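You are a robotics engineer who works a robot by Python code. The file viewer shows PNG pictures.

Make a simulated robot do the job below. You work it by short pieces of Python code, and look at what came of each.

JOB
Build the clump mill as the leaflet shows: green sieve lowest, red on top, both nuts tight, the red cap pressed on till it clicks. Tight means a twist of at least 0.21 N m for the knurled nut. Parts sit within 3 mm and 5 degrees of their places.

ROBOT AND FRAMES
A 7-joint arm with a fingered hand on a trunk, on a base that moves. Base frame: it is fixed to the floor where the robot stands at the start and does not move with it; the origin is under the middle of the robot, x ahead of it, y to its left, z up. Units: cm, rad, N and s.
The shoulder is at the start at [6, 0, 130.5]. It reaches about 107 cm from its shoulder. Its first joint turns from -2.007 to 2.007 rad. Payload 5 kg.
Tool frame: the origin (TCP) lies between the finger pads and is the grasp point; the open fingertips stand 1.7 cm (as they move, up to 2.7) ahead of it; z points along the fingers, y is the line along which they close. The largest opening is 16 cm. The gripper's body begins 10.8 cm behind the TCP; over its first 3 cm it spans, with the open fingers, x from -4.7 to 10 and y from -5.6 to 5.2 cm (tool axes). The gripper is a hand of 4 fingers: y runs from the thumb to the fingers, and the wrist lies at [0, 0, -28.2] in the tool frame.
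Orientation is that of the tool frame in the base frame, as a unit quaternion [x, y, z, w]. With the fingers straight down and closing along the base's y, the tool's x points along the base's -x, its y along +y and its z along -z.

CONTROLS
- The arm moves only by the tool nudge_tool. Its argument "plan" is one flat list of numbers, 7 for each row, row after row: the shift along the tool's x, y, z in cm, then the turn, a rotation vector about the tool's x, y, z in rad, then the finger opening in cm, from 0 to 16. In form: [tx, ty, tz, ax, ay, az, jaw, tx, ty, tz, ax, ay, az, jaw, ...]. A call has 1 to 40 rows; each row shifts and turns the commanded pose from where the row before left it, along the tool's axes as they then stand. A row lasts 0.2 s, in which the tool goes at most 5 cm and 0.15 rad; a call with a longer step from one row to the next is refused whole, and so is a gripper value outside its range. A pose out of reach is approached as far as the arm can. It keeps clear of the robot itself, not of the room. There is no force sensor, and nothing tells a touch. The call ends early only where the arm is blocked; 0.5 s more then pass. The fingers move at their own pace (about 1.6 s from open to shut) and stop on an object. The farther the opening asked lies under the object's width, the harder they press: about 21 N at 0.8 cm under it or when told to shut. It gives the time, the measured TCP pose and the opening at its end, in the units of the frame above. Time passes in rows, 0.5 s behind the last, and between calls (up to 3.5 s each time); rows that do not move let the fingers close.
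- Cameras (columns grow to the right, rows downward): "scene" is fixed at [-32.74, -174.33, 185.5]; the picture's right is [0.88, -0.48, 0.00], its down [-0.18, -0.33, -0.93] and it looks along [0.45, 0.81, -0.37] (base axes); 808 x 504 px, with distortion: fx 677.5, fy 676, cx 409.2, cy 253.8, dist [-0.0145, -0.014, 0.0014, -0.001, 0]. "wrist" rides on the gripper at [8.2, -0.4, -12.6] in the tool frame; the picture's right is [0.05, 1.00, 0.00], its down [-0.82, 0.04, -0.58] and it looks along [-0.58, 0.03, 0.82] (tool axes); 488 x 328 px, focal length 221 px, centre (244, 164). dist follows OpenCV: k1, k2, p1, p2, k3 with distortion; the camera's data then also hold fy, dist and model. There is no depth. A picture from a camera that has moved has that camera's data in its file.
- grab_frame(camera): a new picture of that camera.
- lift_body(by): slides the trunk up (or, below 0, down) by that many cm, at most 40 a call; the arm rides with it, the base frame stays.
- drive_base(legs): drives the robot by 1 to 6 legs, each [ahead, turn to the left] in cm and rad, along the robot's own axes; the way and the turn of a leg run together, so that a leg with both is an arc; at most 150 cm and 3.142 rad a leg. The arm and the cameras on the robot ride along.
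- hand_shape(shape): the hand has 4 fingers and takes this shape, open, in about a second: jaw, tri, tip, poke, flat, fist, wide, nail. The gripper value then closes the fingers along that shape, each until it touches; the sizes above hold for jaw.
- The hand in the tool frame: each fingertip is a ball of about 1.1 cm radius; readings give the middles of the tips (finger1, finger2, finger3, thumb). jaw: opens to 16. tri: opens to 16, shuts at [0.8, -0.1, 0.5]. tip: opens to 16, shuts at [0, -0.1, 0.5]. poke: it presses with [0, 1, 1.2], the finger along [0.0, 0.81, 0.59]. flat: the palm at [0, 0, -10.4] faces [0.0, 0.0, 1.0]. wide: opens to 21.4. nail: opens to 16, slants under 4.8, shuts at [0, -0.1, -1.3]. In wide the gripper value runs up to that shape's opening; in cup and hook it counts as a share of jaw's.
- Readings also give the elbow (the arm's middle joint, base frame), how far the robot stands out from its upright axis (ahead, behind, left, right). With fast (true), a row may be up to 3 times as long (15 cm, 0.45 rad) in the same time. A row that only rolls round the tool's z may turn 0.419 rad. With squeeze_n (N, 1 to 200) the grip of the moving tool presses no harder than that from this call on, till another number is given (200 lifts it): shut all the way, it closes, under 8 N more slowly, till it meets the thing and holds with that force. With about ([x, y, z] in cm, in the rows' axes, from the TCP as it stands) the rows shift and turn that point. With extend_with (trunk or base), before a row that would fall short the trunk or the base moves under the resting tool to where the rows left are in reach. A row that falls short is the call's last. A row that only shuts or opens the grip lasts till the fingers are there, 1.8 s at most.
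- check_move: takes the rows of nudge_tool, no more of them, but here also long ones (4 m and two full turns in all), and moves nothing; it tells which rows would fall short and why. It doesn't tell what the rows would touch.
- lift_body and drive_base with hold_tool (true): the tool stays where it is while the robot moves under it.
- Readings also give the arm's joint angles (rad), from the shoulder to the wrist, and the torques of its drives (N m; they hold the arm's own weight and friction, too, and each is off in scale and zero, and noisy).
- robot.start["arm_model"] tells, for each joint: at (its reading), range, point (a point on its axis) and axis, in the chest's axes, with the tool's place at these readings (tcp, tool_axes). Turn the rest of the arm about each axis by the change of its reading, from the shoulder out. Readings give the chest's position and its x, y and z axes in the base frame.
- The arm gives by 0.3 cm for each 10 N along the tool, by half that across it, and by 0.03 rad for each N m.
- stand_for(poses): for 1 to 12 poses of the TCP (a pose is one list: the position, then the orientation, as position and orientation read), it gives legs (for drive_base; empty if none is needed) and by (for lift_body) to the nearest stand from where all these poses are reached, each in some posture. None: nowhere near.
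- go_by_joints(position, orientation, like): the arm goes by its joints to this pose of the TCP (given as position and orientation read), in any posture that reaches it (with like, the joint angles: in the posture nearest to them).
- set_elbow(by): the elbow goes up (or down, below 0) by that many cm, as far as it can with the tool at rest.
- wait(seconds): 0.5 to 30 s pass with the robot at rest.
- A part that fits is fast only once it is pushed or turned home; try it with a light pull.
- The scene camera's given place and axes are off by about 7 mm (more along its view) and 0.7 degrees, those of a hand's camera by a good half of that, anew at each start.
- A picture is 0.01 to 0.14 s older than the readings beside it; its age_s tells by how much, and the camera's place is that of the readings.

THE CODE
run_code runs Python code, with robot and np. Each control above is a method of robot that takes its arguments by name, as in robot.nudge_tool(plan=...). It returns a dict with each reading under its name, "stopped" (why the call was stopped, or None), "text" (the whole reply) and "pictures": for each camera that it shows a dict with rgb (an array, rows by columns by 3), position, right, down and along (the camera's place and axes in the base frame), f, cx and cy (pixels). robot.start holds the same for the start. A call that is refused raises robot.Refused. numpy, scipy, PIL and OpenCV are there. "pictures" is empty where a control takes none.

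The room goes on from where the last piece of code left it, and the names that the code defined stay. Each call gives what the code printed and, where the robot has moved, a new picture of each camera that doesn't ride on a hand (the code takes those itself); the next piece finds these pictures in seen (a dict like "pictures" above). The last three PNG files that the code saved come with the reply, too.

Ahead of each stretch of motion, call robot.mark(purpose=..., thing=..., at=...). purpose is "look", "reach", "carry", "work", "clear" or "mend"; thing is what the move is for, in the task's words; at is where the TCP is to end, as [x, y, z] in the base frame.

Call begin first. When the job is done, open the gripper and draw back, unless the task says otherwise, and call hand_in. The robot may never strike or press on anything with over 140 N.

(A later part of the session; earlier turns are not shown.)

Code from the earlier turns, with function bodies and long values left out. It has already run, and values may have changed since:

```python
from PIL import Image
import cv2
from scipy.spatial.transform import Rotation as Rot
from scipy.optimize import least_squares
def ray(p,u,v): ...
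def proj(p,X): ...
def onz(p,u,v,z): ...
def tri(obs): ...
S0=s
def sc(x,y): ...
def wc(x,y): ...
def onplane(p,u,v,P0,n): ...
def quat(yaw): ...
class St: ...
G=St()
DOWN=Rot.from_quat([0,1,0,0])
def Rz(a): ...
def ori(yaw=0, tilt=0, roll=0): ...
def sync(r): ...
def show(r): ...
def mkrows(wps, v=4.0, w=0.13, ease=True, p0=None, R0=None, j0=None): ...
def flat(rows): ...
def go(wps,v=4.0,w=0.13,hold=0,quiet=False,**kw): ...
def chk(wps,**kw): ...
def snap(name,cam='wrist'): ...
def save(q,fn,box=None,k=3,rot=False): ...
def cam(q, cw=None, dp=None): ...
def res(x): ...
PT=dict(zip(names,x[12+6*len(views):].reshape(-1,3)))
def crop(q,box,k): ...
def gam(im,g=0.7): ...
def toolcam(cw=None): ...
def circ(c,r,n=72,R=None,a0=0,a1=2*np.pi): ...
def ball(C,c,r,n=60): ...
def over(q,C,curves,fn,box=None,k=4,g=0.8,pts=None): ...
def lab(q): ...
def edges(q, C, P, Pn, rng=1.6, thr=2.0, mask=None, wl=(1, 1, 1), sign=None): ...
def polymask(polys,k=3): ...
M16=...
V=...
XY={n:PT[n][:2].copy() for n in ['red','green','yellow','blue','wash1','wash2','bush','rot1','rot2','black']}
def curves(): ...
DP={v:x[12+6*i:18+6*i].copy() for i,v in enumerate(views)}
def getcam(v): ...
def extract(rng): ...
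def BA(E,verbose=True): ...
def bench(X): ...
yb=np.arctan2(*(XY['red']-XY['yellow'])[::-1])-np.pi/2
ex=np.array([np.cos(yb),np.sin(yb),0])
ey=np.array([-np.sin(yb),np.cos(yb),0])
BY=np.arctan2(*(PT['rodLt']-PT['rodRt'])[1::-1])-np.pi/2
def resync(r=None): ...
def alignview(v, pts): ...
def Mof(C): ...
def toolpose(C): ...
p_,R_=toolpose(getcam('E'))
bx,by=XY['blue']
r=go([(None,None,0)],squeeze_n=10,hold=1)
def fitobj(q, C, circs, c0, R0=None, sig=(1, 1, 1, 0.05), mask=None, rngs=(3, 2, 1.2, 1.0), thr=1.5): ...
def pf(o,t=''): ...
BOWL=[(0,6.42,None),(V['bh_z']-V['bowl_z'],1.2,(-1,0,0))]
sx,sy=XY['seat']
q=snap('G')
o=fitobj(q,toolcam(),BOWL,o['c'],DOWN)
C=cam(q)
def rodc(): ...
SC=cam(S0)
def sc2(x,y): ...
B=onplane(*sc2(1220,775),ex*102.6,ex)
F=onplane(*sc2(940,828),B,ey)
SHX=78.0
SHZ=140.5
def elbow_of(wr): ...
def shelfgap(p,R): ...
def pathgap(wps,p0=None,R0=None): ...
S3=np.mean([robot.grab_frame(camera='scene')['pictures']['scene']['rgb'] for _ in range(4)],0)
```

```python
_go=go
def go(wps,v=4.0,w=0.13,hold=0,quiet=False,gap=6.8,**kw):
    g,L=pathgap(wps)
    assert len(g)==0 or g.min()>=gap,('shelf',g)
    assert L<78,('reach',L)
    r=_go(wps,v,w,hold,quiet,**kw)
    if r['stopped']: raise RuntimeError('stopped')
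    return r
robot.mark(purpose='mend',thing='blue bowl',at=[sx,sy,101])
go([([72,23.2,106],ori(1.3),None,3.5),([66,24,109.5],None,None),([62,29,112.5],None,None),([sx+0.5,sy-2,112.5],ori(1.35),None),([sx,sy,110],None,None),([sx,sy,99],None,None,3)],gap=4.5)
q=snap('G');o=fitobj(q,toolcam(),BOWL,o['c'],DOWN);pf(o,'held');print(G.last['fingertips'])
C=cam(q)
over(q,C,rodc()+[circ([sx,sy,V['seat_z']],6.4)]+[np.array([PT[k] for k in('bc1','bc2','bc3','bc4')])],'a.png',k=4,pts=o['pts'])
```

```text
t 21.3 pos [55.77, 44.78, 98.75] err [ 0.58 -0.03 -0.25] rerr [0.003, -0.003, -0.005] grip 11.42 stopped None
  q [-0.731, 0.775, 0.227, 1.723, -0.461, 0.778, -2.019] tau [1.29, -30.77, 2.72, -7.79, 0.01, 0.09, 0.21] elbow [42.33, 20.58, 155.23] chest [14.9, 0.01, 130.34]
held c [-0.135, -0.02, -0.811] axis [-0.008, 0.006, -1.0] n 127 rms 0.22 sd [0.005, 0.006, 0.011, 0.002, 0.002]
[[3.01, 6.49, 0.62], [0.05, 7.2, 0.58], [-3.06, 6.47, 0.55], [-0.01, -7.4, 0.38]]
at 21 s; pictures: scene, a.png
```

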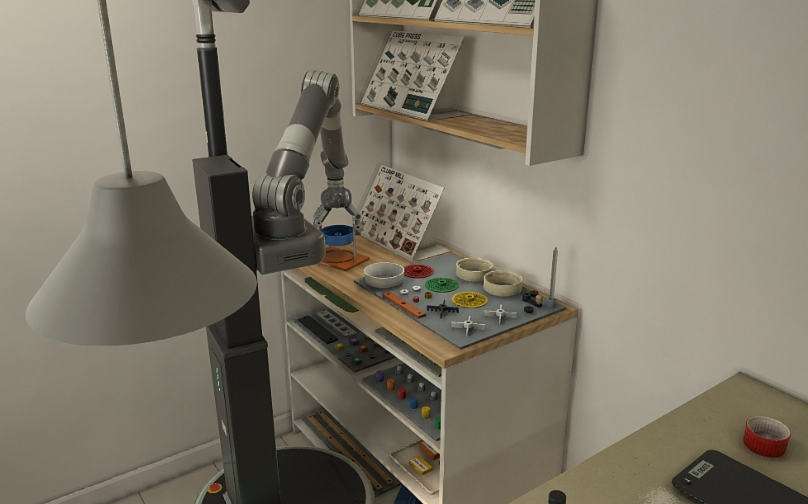

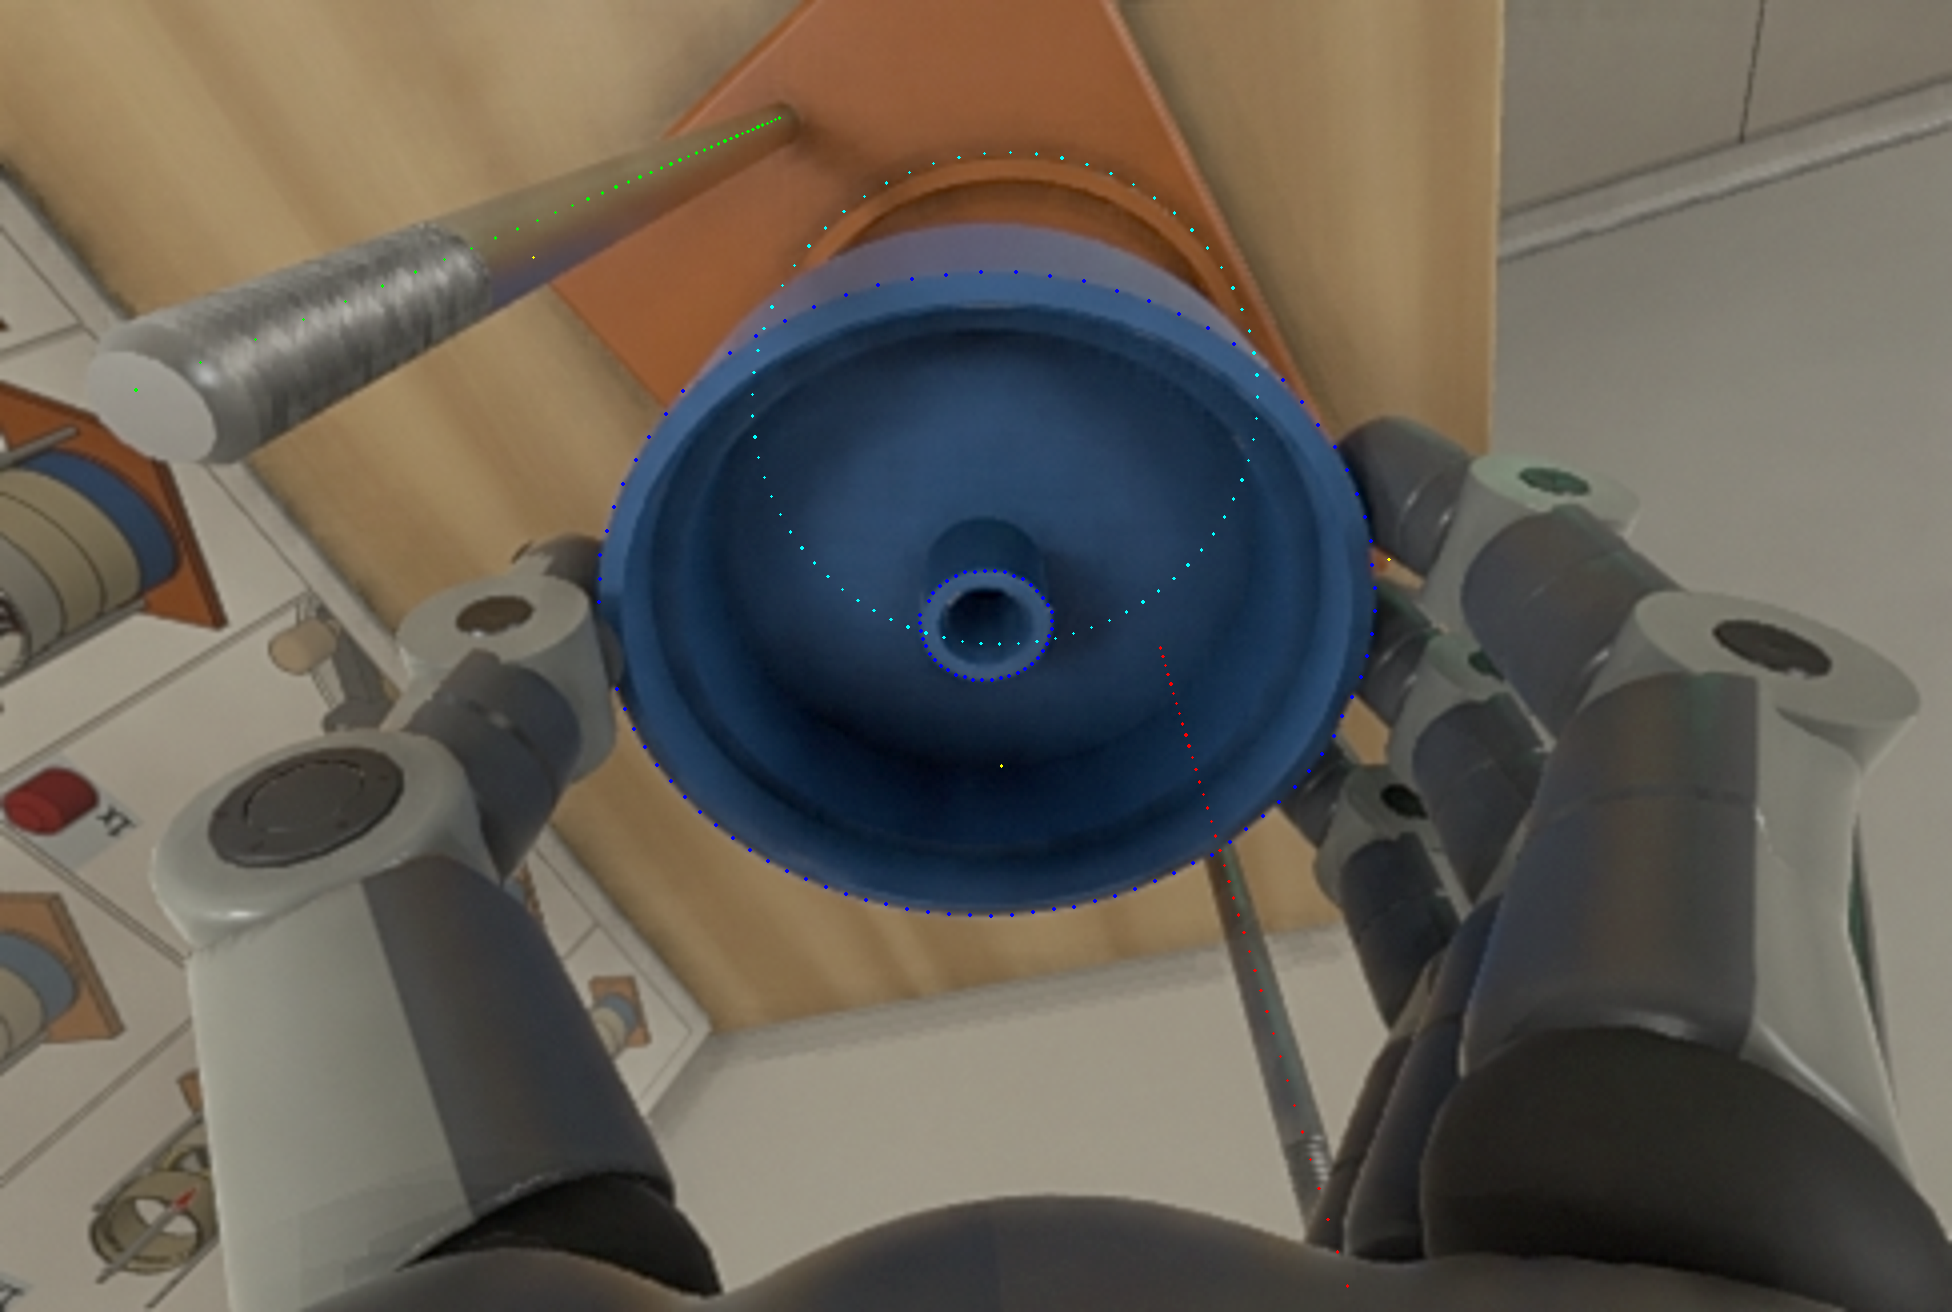

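```python
def hullmask(C,Ps,dil=3):
    m=np.zeros((328,488),np.uint8)
    for P in Ps:
        P=np.array(P);P=P[(P-C['position'])@C['along']>0.8]
        if len(P)>2: cv2.fillConvexPoly(m,cv2.convexHull(np.clip(proj(C,P),-3000,3000).round().astype(np.int32)),1)
    return cv2.dilate(m,np.ones((2*dil+1,)*2,np.uint8))>0
def seg(a,b,n):
    P=np.linspace(a,b,n);d=np.array(b,float)-a;return P,P+d/np.linalg.norm(d)*0.02
def arc(c,r,n,a0=0,a1=2*np.pi,R=None):
    return circ(c,r,n,R,a0,a1),circ(c,r,n,R,a0+0.01,a1+0.01)
def sil(C,a,b,r,n):
    a=np.array(a,float);b=np.array(b,float);u=(b-a)/np.linalg.norm(b-a);w=C['position']-a;w=w-u*(w@u);L=np.linalg.norm(w);w/=L;s_=np.cross(u,w)
    return [seg(a+o,b+o,n) for o in (r*(w*r/L+k*s_*np.sqrt(1-r*r/L/L)) for k in(1,-1))]
def gsolve(P0,SIG,featf,vws,rngs=(3,2,1.2),thr=2.0,extra=None,px=0.4,prior=None):
    # P0: dict of params; SIG: free ones with prior sd; featf(P,v)->(C,[(P,Pn,sign,maskOrNone)])
    keys=list(SIG);P0={k:(np.array(v,float) if k in SIG else v) for k,v in P0.items()};sz=[P0[k].size for k in keys]
    x0=np.concatenate([P0[k].ravel() for k in keys]);sg=np.concatenate([np.broadcast_to(SIG[k],P0[k].shape).ravel() for k in keys]);x=x0.copy()
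    if prior: x0=np.concatenate([np.ravel(prior.get(k,P0[k])) for k in keys])
    def un(x):
        P=dict(P0);i=0
        for k,s_ in zip(keys,sz): P[k]=x[i:i+s_].reshape(P0[k].shape) if P0[k].ndim else float(x[i]);i+=s_
        return P
    for rng in rngs:
        E={};P=un(x)
        for v in vws:
            C,F=featf(P,v);E[v]=[]
            for A,An,sgn,m in F:
                vis=(A-C['position'])@C['along']>1
                if sgn is not None:
                    uv=proj(C,A);t=proj(C,An)-uv
                    sgn=np.array(sgn[:3])*(np.sign(np.median(np.sum(np.stack([t[:,1],-t[:,0]],1)*(uv-proj(C,sgn[3])),1))))
                e_,n_,ok=edges(G.pics[v],C,A,An,rng=rng,mask=m,sign=sgn,thr=thr);E[v].append((ok&vis,e_,n_))
        def f(x):
            P=un(x);out=[]
            for v in vws:
                C,F=featf(P,v)
                A=np.concatenate([A[ok] for (A,_,_,_),(ok,_,_) in zip(F,E[v])])
                out.append(np.sum((proj(C,A)-EE[v][0])*EE[v][1],1)/px)
            if extra: out.append(np.ravel(extra(P)))
            return np.concatenate(out+[(x-x0)/sg])
        EE={v:(np.concatenate([e_[ok] for ok,e_,n_ in E[v]]),np.concatenate([n_[ok] for ok,e_,n_ in E[v]])) for v in vws}
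        ne=sum(len(EE[v][0]) for v in vws)
        def loss(z):
            rho=np.stack([z,np.ones_like(z),np.zeros_like(z)]);zz=z[:ne]/2.0
            rho[0,:ne]=2.0*np.log1p(zz);rho[1,:ne]=1/(1+zz);rho[2,:ne]=-0.5/(1+zz)**2*0
            return rho
        s_=least_squares(f,x,loss=loss,x_scale=sg,max_nfev=25);x=s_.x
    P=un(x);sd=un(np.sqrt(np.diag(np.linalg.pinv(s_.jac.T@s_.jac))))
    P['_sd']={k:sd[k] for k in keys};P['_pts']={v:EE[v][0] for v in vws};P['_rms']=float(np.median(np.abs(s_.fun[:ne]))*px*1.48);P['_n']=ne
    return P
def pr(P,keys=None):
    print('n',P['_n'],'rms',round(P['_rms'],2),{k:np.round(P[k],4 if 'd' in k or 'yaw' in k else 3).tolist() for k in (keys or P['_sd'])})
BM=dict(c=np.array(XY['seat']),yaw=BY,hs=8.57,rr=0.38,rt=0.4,zt=107.19,rtop=0.3,zp=89.2,hl=10.0,hw=6.9,zs=89.94,sR=6.4,sr=6.0)
def bpt(P,a,b,z):
    c,s_=np.cos(P['yaw']),np.sin(P['yaw']);return np.array([P['c'][0]+a*c-b*s_,P['c'][1]+a*s_+b*c,z])
def basefeat(P,C,m,mrod=None,seat=True,plate=True,rods=(1,-1),ztop=None,zlow=None):
    F=[];mrod=m if mrod is None else mrod
    if not isinstance(mrod,dict): mrod={1:mrod,-1:mrod}
    for k in rods:
        zl=P['zp']+0.7 if zlow is None else zlow
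        if zl<P['zt']-4: F+=[(a,b,None,mrod[k]) for a,b in sil(C,bpt(P,0,k*P['hs'],zl),bpt(P,0,k*P['hs'],P['zt']-3.6),P['rr'],18)]
        F+=[(a,b,None,mrod[k]) for a,b in sil(C,bpt(P,0,k*P['hs'],max(zl,P['zt']-2.8)),bpt(P,0,k*P['hs'],P['zt']-0.3),P['rt'],8)]
        F.append((*arc(bpt(P,0,k*P['hs'],P['zt']),P['rtop'],12),None,mrod[k]))
    if seat:
        c=bpt(P,0,0,P['zs']);F+=[(*arc(c,P['sR'],70),(-1,0,0,c),m),(*arc(c,P['sr'],70),(1,0,0,c),m)]
    if plate:
        cs_=[(-1,-1),(-1,1),(1,1),(1,-1)];c=bpt(P,0,0,P['zp'])
        for i in range(4):
            a=bpt(P,cs_[i][0]*P['hw'],cs_[i][1]*P['hl'],P['zp']);b=bpt(P,cs_[(i+1)%4][0]*P['hw'],cs_[(i+1)%4][1]*P['hl'],P['zp'])
            mid=bpt(BM,(cs_[i][0]+cs_[(i+1)%4][0])/2*BM['hw'],(cs_[i][1]+cs_[(i+1)%4][1])/2*BM['hl'],0);nrm=mid-bpt(BM,0,0,0)
            A,An=seg(a+(b-a)*.04,b-(b-a)*.04,24)
            if (C.get('p0',C['position'])-mid)@nrm>0: A=A-[0,0,P.get('th',1.2)];An=An-[0,0,P.get('th',1.2)]
            F.append((A,An,(0,-1,0,c),m))
    return F
def camv(P,v):
    C=cam(G.pics[v],P.get('cw',G.cw),P['d'+v]);C['p0']=G.pics[v]['position'];return C
MG=polymask([[(235,1312),(150,870),(210,770),(390,725),(400,610),(510,540),(600,530),(700,370),(830,255),(1000,215),(1170,255),(1330,430),(1400,410),(1480,450),(1640,480),(1640,590),(1920,660),(1870,800),(1952,1312)][:14]+[(1952,1312),(1305,1312),(1300,1230),(1380,1020),(1280,820),(1210,850),(1000,920),(760,870),(610,770),(505,885),(680,1200),(740,1312)],[(700,1312),(900,1210),(1060,1185),(1310,1240),(1310,1312)]],4)
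MG2=polymask([[(235,1312),(150,870),(210,770),(390,725),(400,610),(510,540),(600,530),(700,370),(830,255),(1000,215),(1170,255),(1330,430),(1400,410),(1480,450),(1952,660),(1952,1312)]],4)
MV={'C':(M16,M16),'D':(M16,M16),'G':(MG2|hullmask(C,[np.concatenate([circ(PT['rodRt']*[1,1,0]+[0,0,z],0.45) for z in(89.3,107.2)])]),MG)}
def ff(P,v):
    C=camv(P,v);return C,basefeat(P,C,MV[v][0],MV[v][1])
P0=dict(BM,th=1.2,dC=DP['C'],dD=DP['D'],dG=np.zeros(6))
def f0(d):
    C=cam(G.pics['G'],G.cw,d);return np.concatenate([(proj(C,PT['rodRt'])[0]-(148/4-.5,405/4-.5))/.5,(proj(C,bpt(BM,0,-8.57,89.25))[0]-(783/4-.5,125/4-.5))/.7,d[:3]/.2,d[3:]/.002])
P0['dG']=least_squares(f0,np.zeros(6)).x;print(P0['dG'])
SD6=np.array([.07,.07,.07,.0016,.0016,.0016])
SIG=dict(c=0.3,yaw=0.02,hs=0.1,rr=0.1,rt=0.1,zt=0.3,rtop=0.1,zp=0.3,hl=0.3,hw=0.3,zs=0.3,sR=0.1,sr=0.1,th=0.2,dC=SD6/2,dD=SD6/2,dG=SD6*1.3)
P=gsolve(P0,SIG,ff,['C','D','G'],rngs=(4,2.5,1.5,1.2),prior={'dG':np.zeros(6)});pr(P)
for v,fn in zip('DG',['a.png','b.png']):
    C,F=ff(P,v);over(G.pics[v],C,[f[0] for f in F],fn,k=4,pts=P['_pts'][v])
```

```text
[-0.01 -0.09  0.01 -0.   -0.   -0.  ]
n 537 rms 0.11 {'c': [55.2, 44.868], 'yaw': 0.4459, 'hs': 8.575, 'rr': 0.388, 'rt': 0.387, 'zt': 107.273, 'rtop': 0.298, 'zp': 89.191, 'hl': 9.944, 'hw': 6.933, 'zs': 89.897, 'sR': 6.388, 'sr': 6.008, 'th': 0.832, 'dC': [0.0632, 0.0968, -0.0008, 0.0, -0.0006, 0.0008], 'dD': [-0.0282, -0.0301, 0.0425, 0.0005, 0.0007, -0.0016], 'dG': [0.0307, -0.057, 0.0195, -0.0003, -0.0001, 0.002]}
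at 21 s; pictures: a.png, b.png
```

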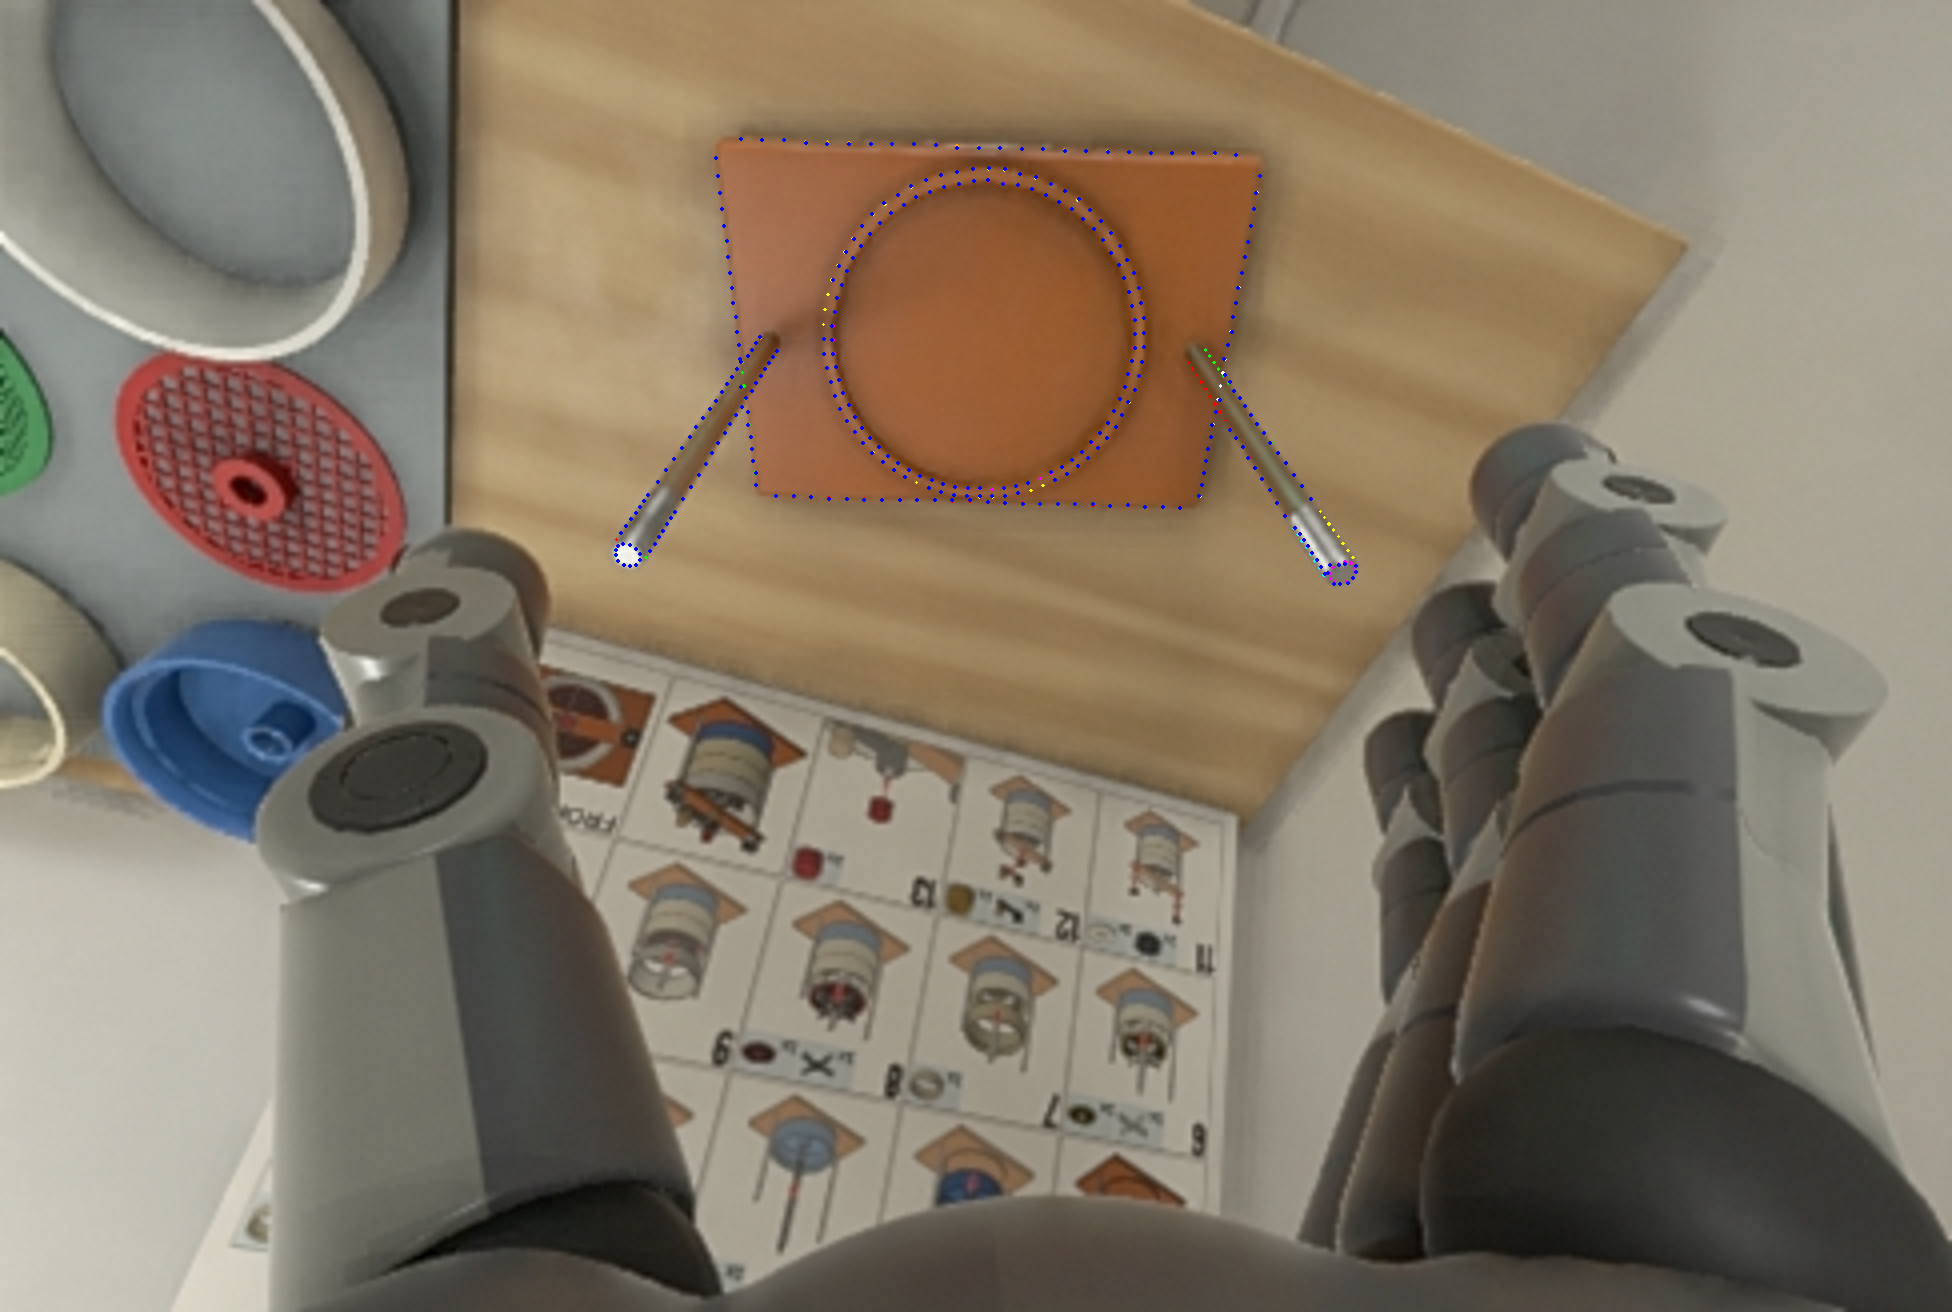

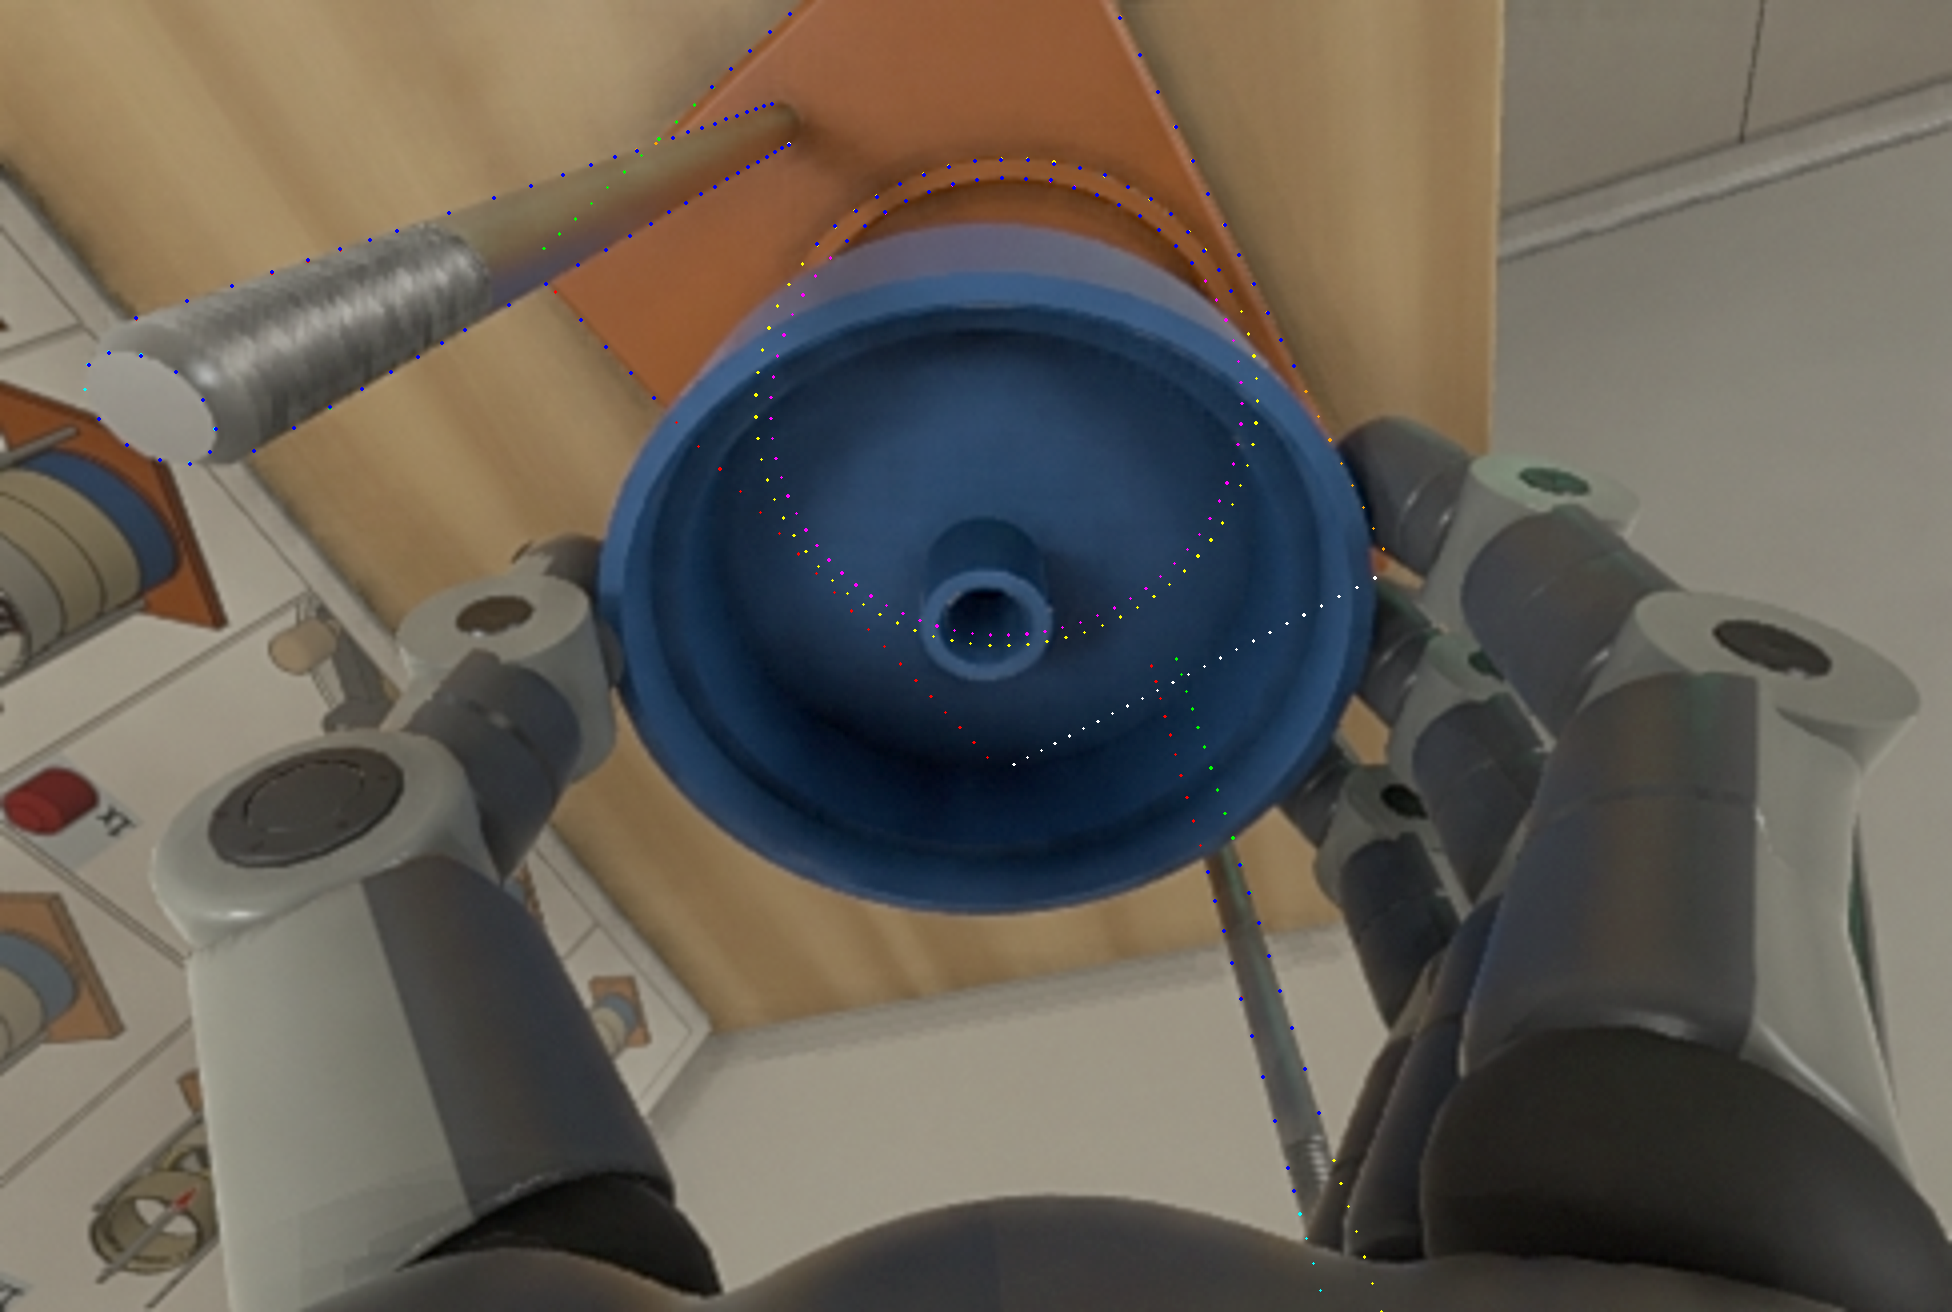

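```python
BM={k:P[k] for k in list(BM)+['th']};sx,sy=BM['c'];BY=BM['yaw']
def settle(C,o):
    # true tool pose and the held thing's pose in the base frame
    p,R=toolpose(C);return p,R,p+R.apply(o['c']),R.apply(o['axis'])
def level(R,o):
    # tool orientation that makes the held thing's axis vertical
    a=R.apply(o['axis']);return Rot.align_vectors([[0,0,1]],[a])[0]*R
p_,R_,c_,a_=settle(camv(P,'G'),o);print(p_,c_,a_.round(4).tolist())
G.p,G.R=p_,R_
Rt=level(R_,o);tgt=np.array([sx,sy,94.7])-Rt.apply(o['c'])
go([(tgt+[0,0,2],Rt,None,2),(tgt,None,None,1)])
def locbase(v,mplate,mrod,d0=None,rngs=(3,2,1.2),more=None,**kw):
    def ff(P,v):
        C=camv(P,v);return C,basefeat(P,C,mplate,mrod,**kw)+(more(P,C) if more else [])
    P=gsolve(dict(BM,**{'d'+v:np.zeros(6) if d0 is None else d0}),{'d'+v:SD6*1.3},ff,[v],rngs=rngs,prior={'d'+v:np.zeros(6)})
    C,F=ff(P,v);P['C']=C;P['curves']=[f[0] for f in F];print('loc n',P['_n'],'rms',round(P['_rms'],2),'d',P['d'+v].round(3).tolist(),'sd',P['_sd']['d'+v].round(3).tolist());return P
q=snap('H');o=fitobj(q,toolcam(),BOWL,o['c'],DOWN);pf(o,'held')
L_=locbase('H',MG2,MG,seat=False,rngs=(5,3,1.5))
p_,R_,c_,a_=settle(L_['C'],o);print(p_,'bowl off',c_-[sx,sy,0],a_.round(4).tolist())
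over(q,L_['C'],L_['curves'],'a.png',k=4,pts=L_['_pts']['H'])
```

```text
[55.74 44.97 98.74] [55.79 45.1  99.55] [-0.0052, 0.0064, 1.0]
t 22.7 pos [55.16, 44.61, 93.91] err [ 0.01 -0.14  0.02] rerr [-0.005, 0.002, -0.004] grip 11.42 stopped None
  q [-0.757, 0.86, 0.194, 1.721, -0.428, 0.679, -1.991] tau [0.6, -31.53, 2.51, -6.83, -0.08, 0.0, 0.16] elbow [43.53, 22.71, 152.55] chest [14.94, 0.04, 130.36]
held c [-0.129, -0.026, -0.82] axis [-0.009, 0.006, -1.0] n 127 rms 0.21 sd [0.005, 0.006, 0.011, 0.002, 0.002]
loc n 73 rms 0.18 d [-0.065, 0.102, -0.141, 0.001, -0.0, 0.004] sd [0.007, 0.004, 0.026, 0.001, 0.001, 0.001]
[55.1  44.76 93.88] bowl off [-0.04  0.01 94.7 ] [0.0034, 0.0041, 1.0]
at 23 s; pictures: scene, a.png
```

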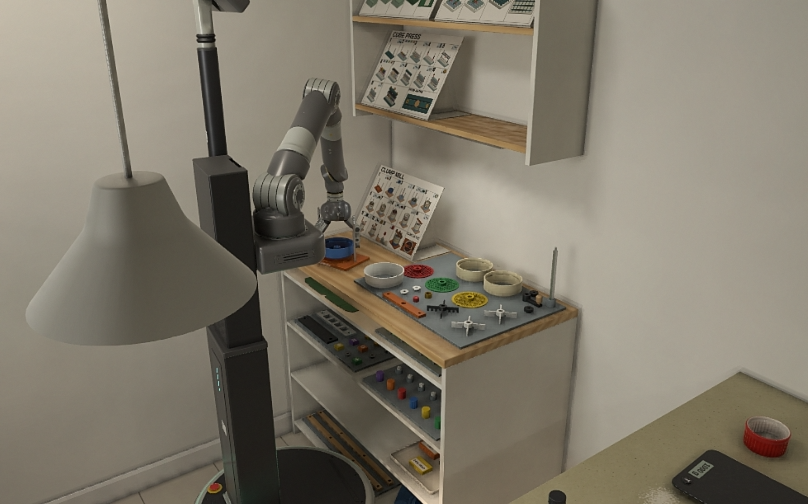

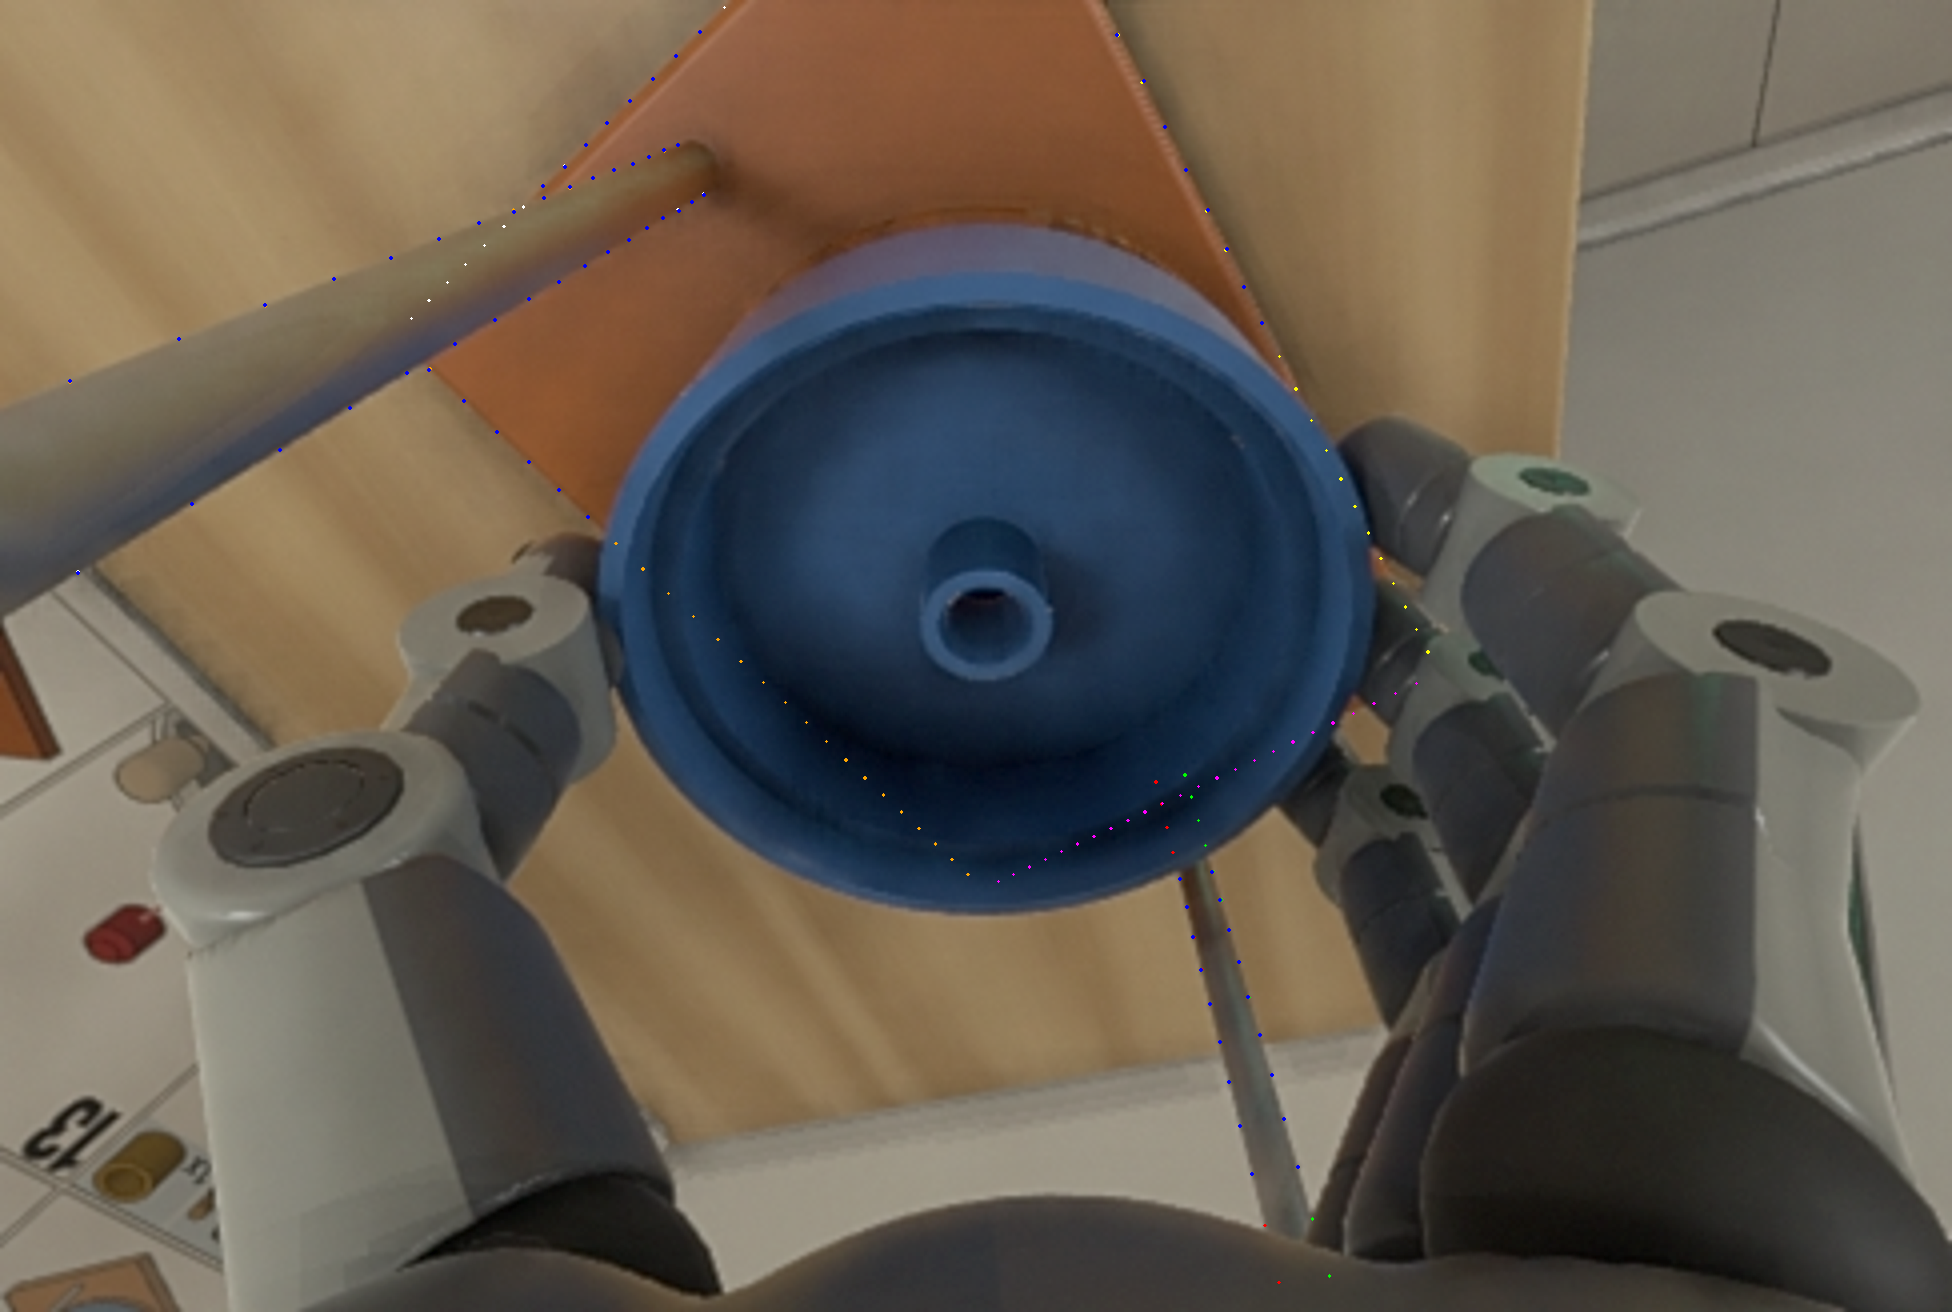

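```python
G.p,G.R=p_,R_
go([(G.p+[0.05,0,-1.5],None,None,0.4)])
q=snap('I');o=fitobj(q,toolcam(),BOWL,o['c'],DOWN);pf(o,'held');print(G.last['fingertips'])
L_=locbase('I',MG2,MG,seat=False,rngs=(5,3,1.5))
p_,R_,c_,a_=settle(L_['C'],o);print(p_,'bowl off',c_-[sx,sy,0],a_.round(4).tolist())
over(q,L_['C'],L_['curves'],'a.png',k=3,pts=L_['_pts']['I'])
def sview(fn,box=(290,195,400,285),k=10,n=4):
    S=np.mean([robot.grab_frame(camera='scene')['pictures']['scene']['rgb'] for _ in range(n)],0)
    gam(crop(dict(rgb=S.astype(np.uint8)),box,k),0.8).save(fn)
sview('s.png')
```

```text
t 24.2 pos [55.33, 44.72, 92.44] err [ 0.18 -0.04  0.06] rerr [0.0, -0.002, -0.001] grip 11.42 stopped None
  q [-0.759, 0.89, 0.188, 1.712, -0.429, 0.653, -1.979] tau [0.83, -31.0, 2.07, -6.35, 0.04, 0.2, 0.2] elbow [43.74, 23.41, 151.66] chest [14.94, 0.05, 130.37]
held c [-0.127, -0.025, -0.845] axis [-0.01, 0.007, -1.0] n 128 rms 0.24 sd [0.005, 0.006, 0.011, 0.002, 0.002]
[[3.06, 6.38, 0.57], [0.05, 7.2, 0.58], [-3.06, 6.47, 0.55], [-0.01, -7.4, 0.38]]
loc n 69 rms 0.16 d [-0.019, 0.109, 0.065, 0.002, -0.001, 0.003] sd [0.006, 0.004, 0.023, 0.001, 0.001, 0.001]
[55.21 44.75 92.4 ] bowl off [ 0.07 -0.01 93.25] [0.002, 0.0046, 1.0]
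at 24 s; pictures: scene, a.png, s.png
```

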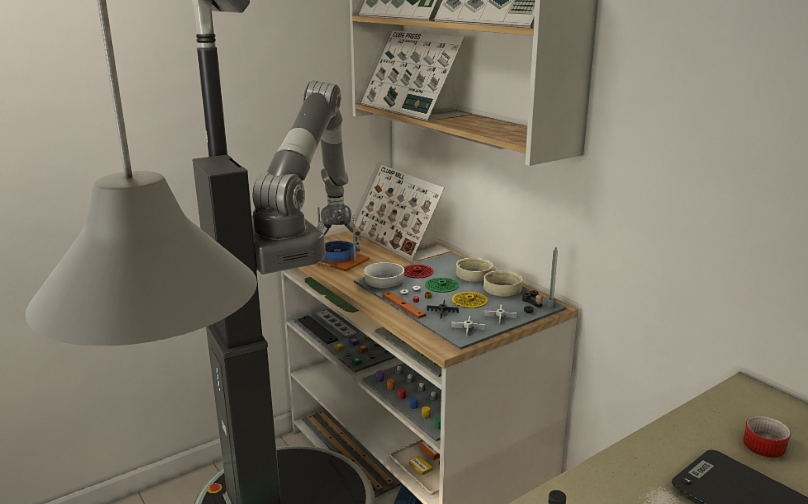

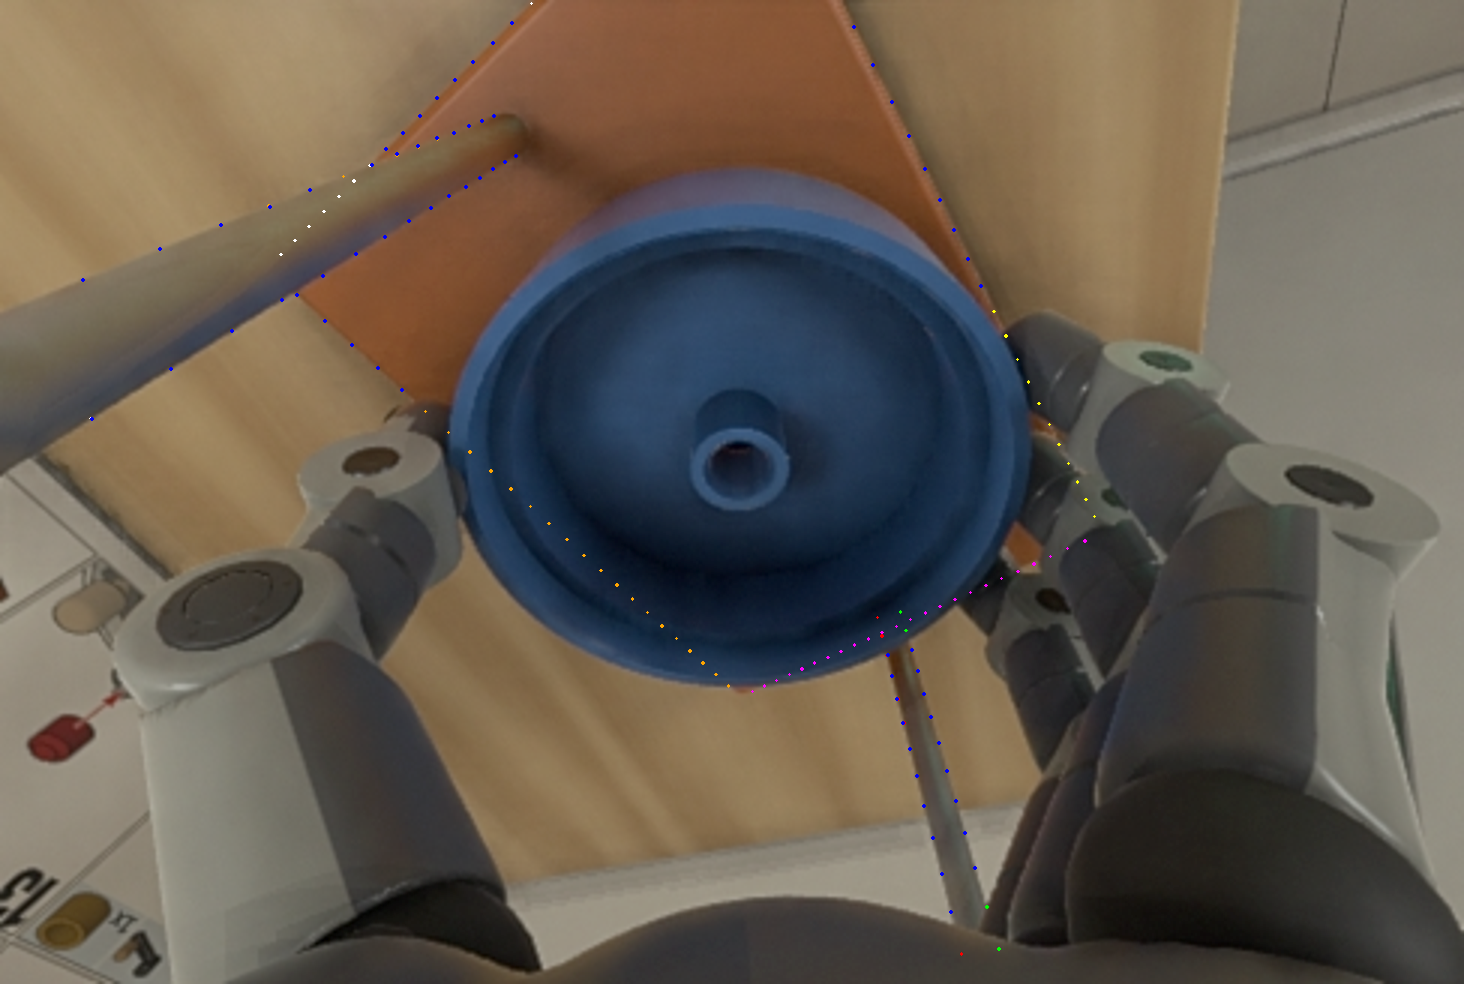

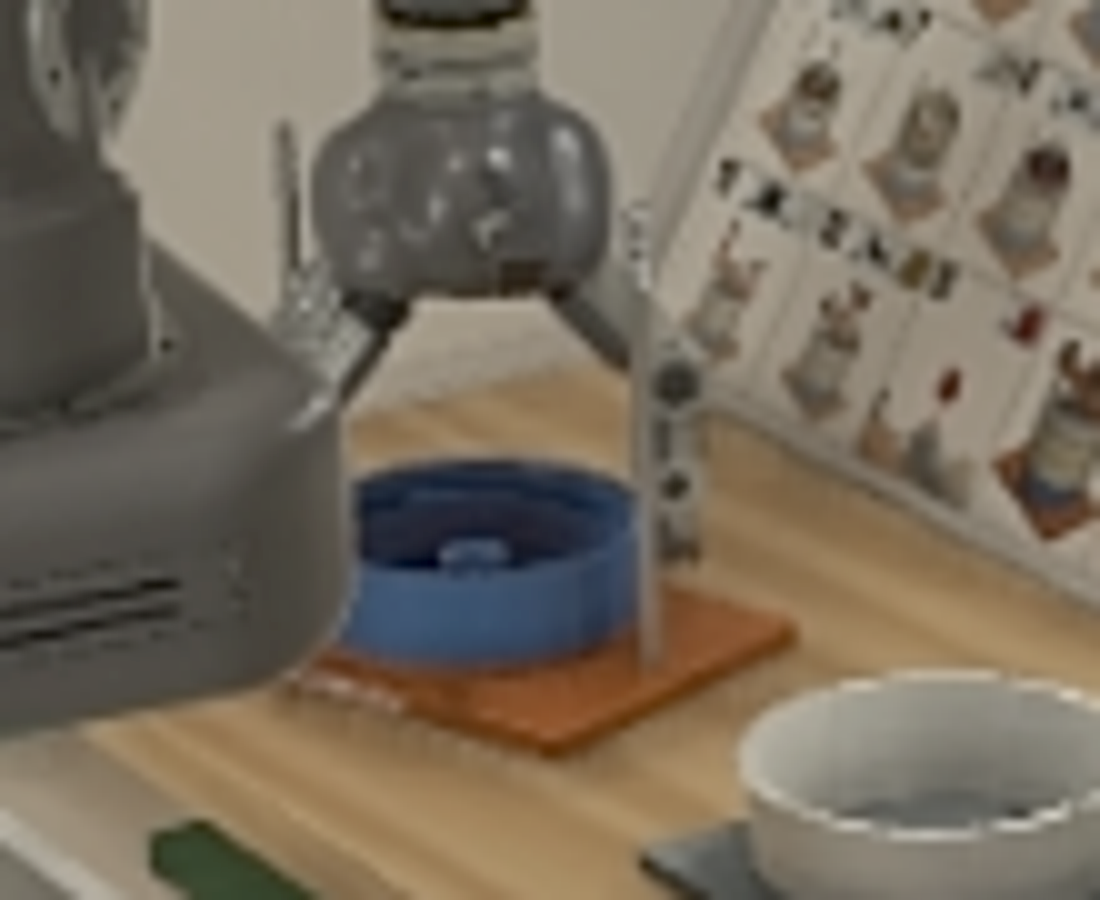

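```python
SC=cam(G.pics['Sa'])
def sa(x,y): return (SC,355+x/9-.5,235+y/9-.5)
Xb=tri([sa(1772,578),(getcam('A'),744/3-.5,700/3-.5),(getcam('W0'),739/3-.5,797/3-.5)]);print(Xb)
Xt=onplane(*sa(1808,112),Xb[0],np.array([0.67,0.74,0]));print('top',Xt,onplane(*sa(1804,148),Xb[0],np.array([0.67,0.74,0])))
shx,shy=Xb[0][:2]
ln=[np.linspace([shx,shy,88.7],[shx,shy,110],43),circ([shx,shy,Xb[0][2]],1.5)]
a=over(G.pics['A'],getcam('A'),ln,None,(225,195,300,305),10);b=over(G.pics['Sa'],SC,ln,None,(515,240,575,320),13)
im=Image.new('RGB',(1540,1100));im.paste(a,(0,0));im.paste(b,(755,0));im.save('a.png')
for th in(0.7,0.9,1.0):
    print(th,[np.round(shelfgap(np.array([shx,shy,z]),ori(yb,th)),1) for z in(103,105,109)])
```

```text
(array([ 99.45, -25.41,  90.73]), [0.11, 0.28, 0.18])
top [ 99.47 -25.42 108.59] [ 99.44 -25.39 107.26]
0.7 [array([10.2, 66.8]), array([ 8.8, 66.6]), array([ 5.8, 66.5])]
0.9 [array([14.6, 64. ]), array([13.4, 63.7]), array([10.7, 63.3])]
1.0 [array([16.7, 63.1]), array([15.6, 62.7]), array([13.3, 62.2])]
at 24 s; pictures: a.png
```

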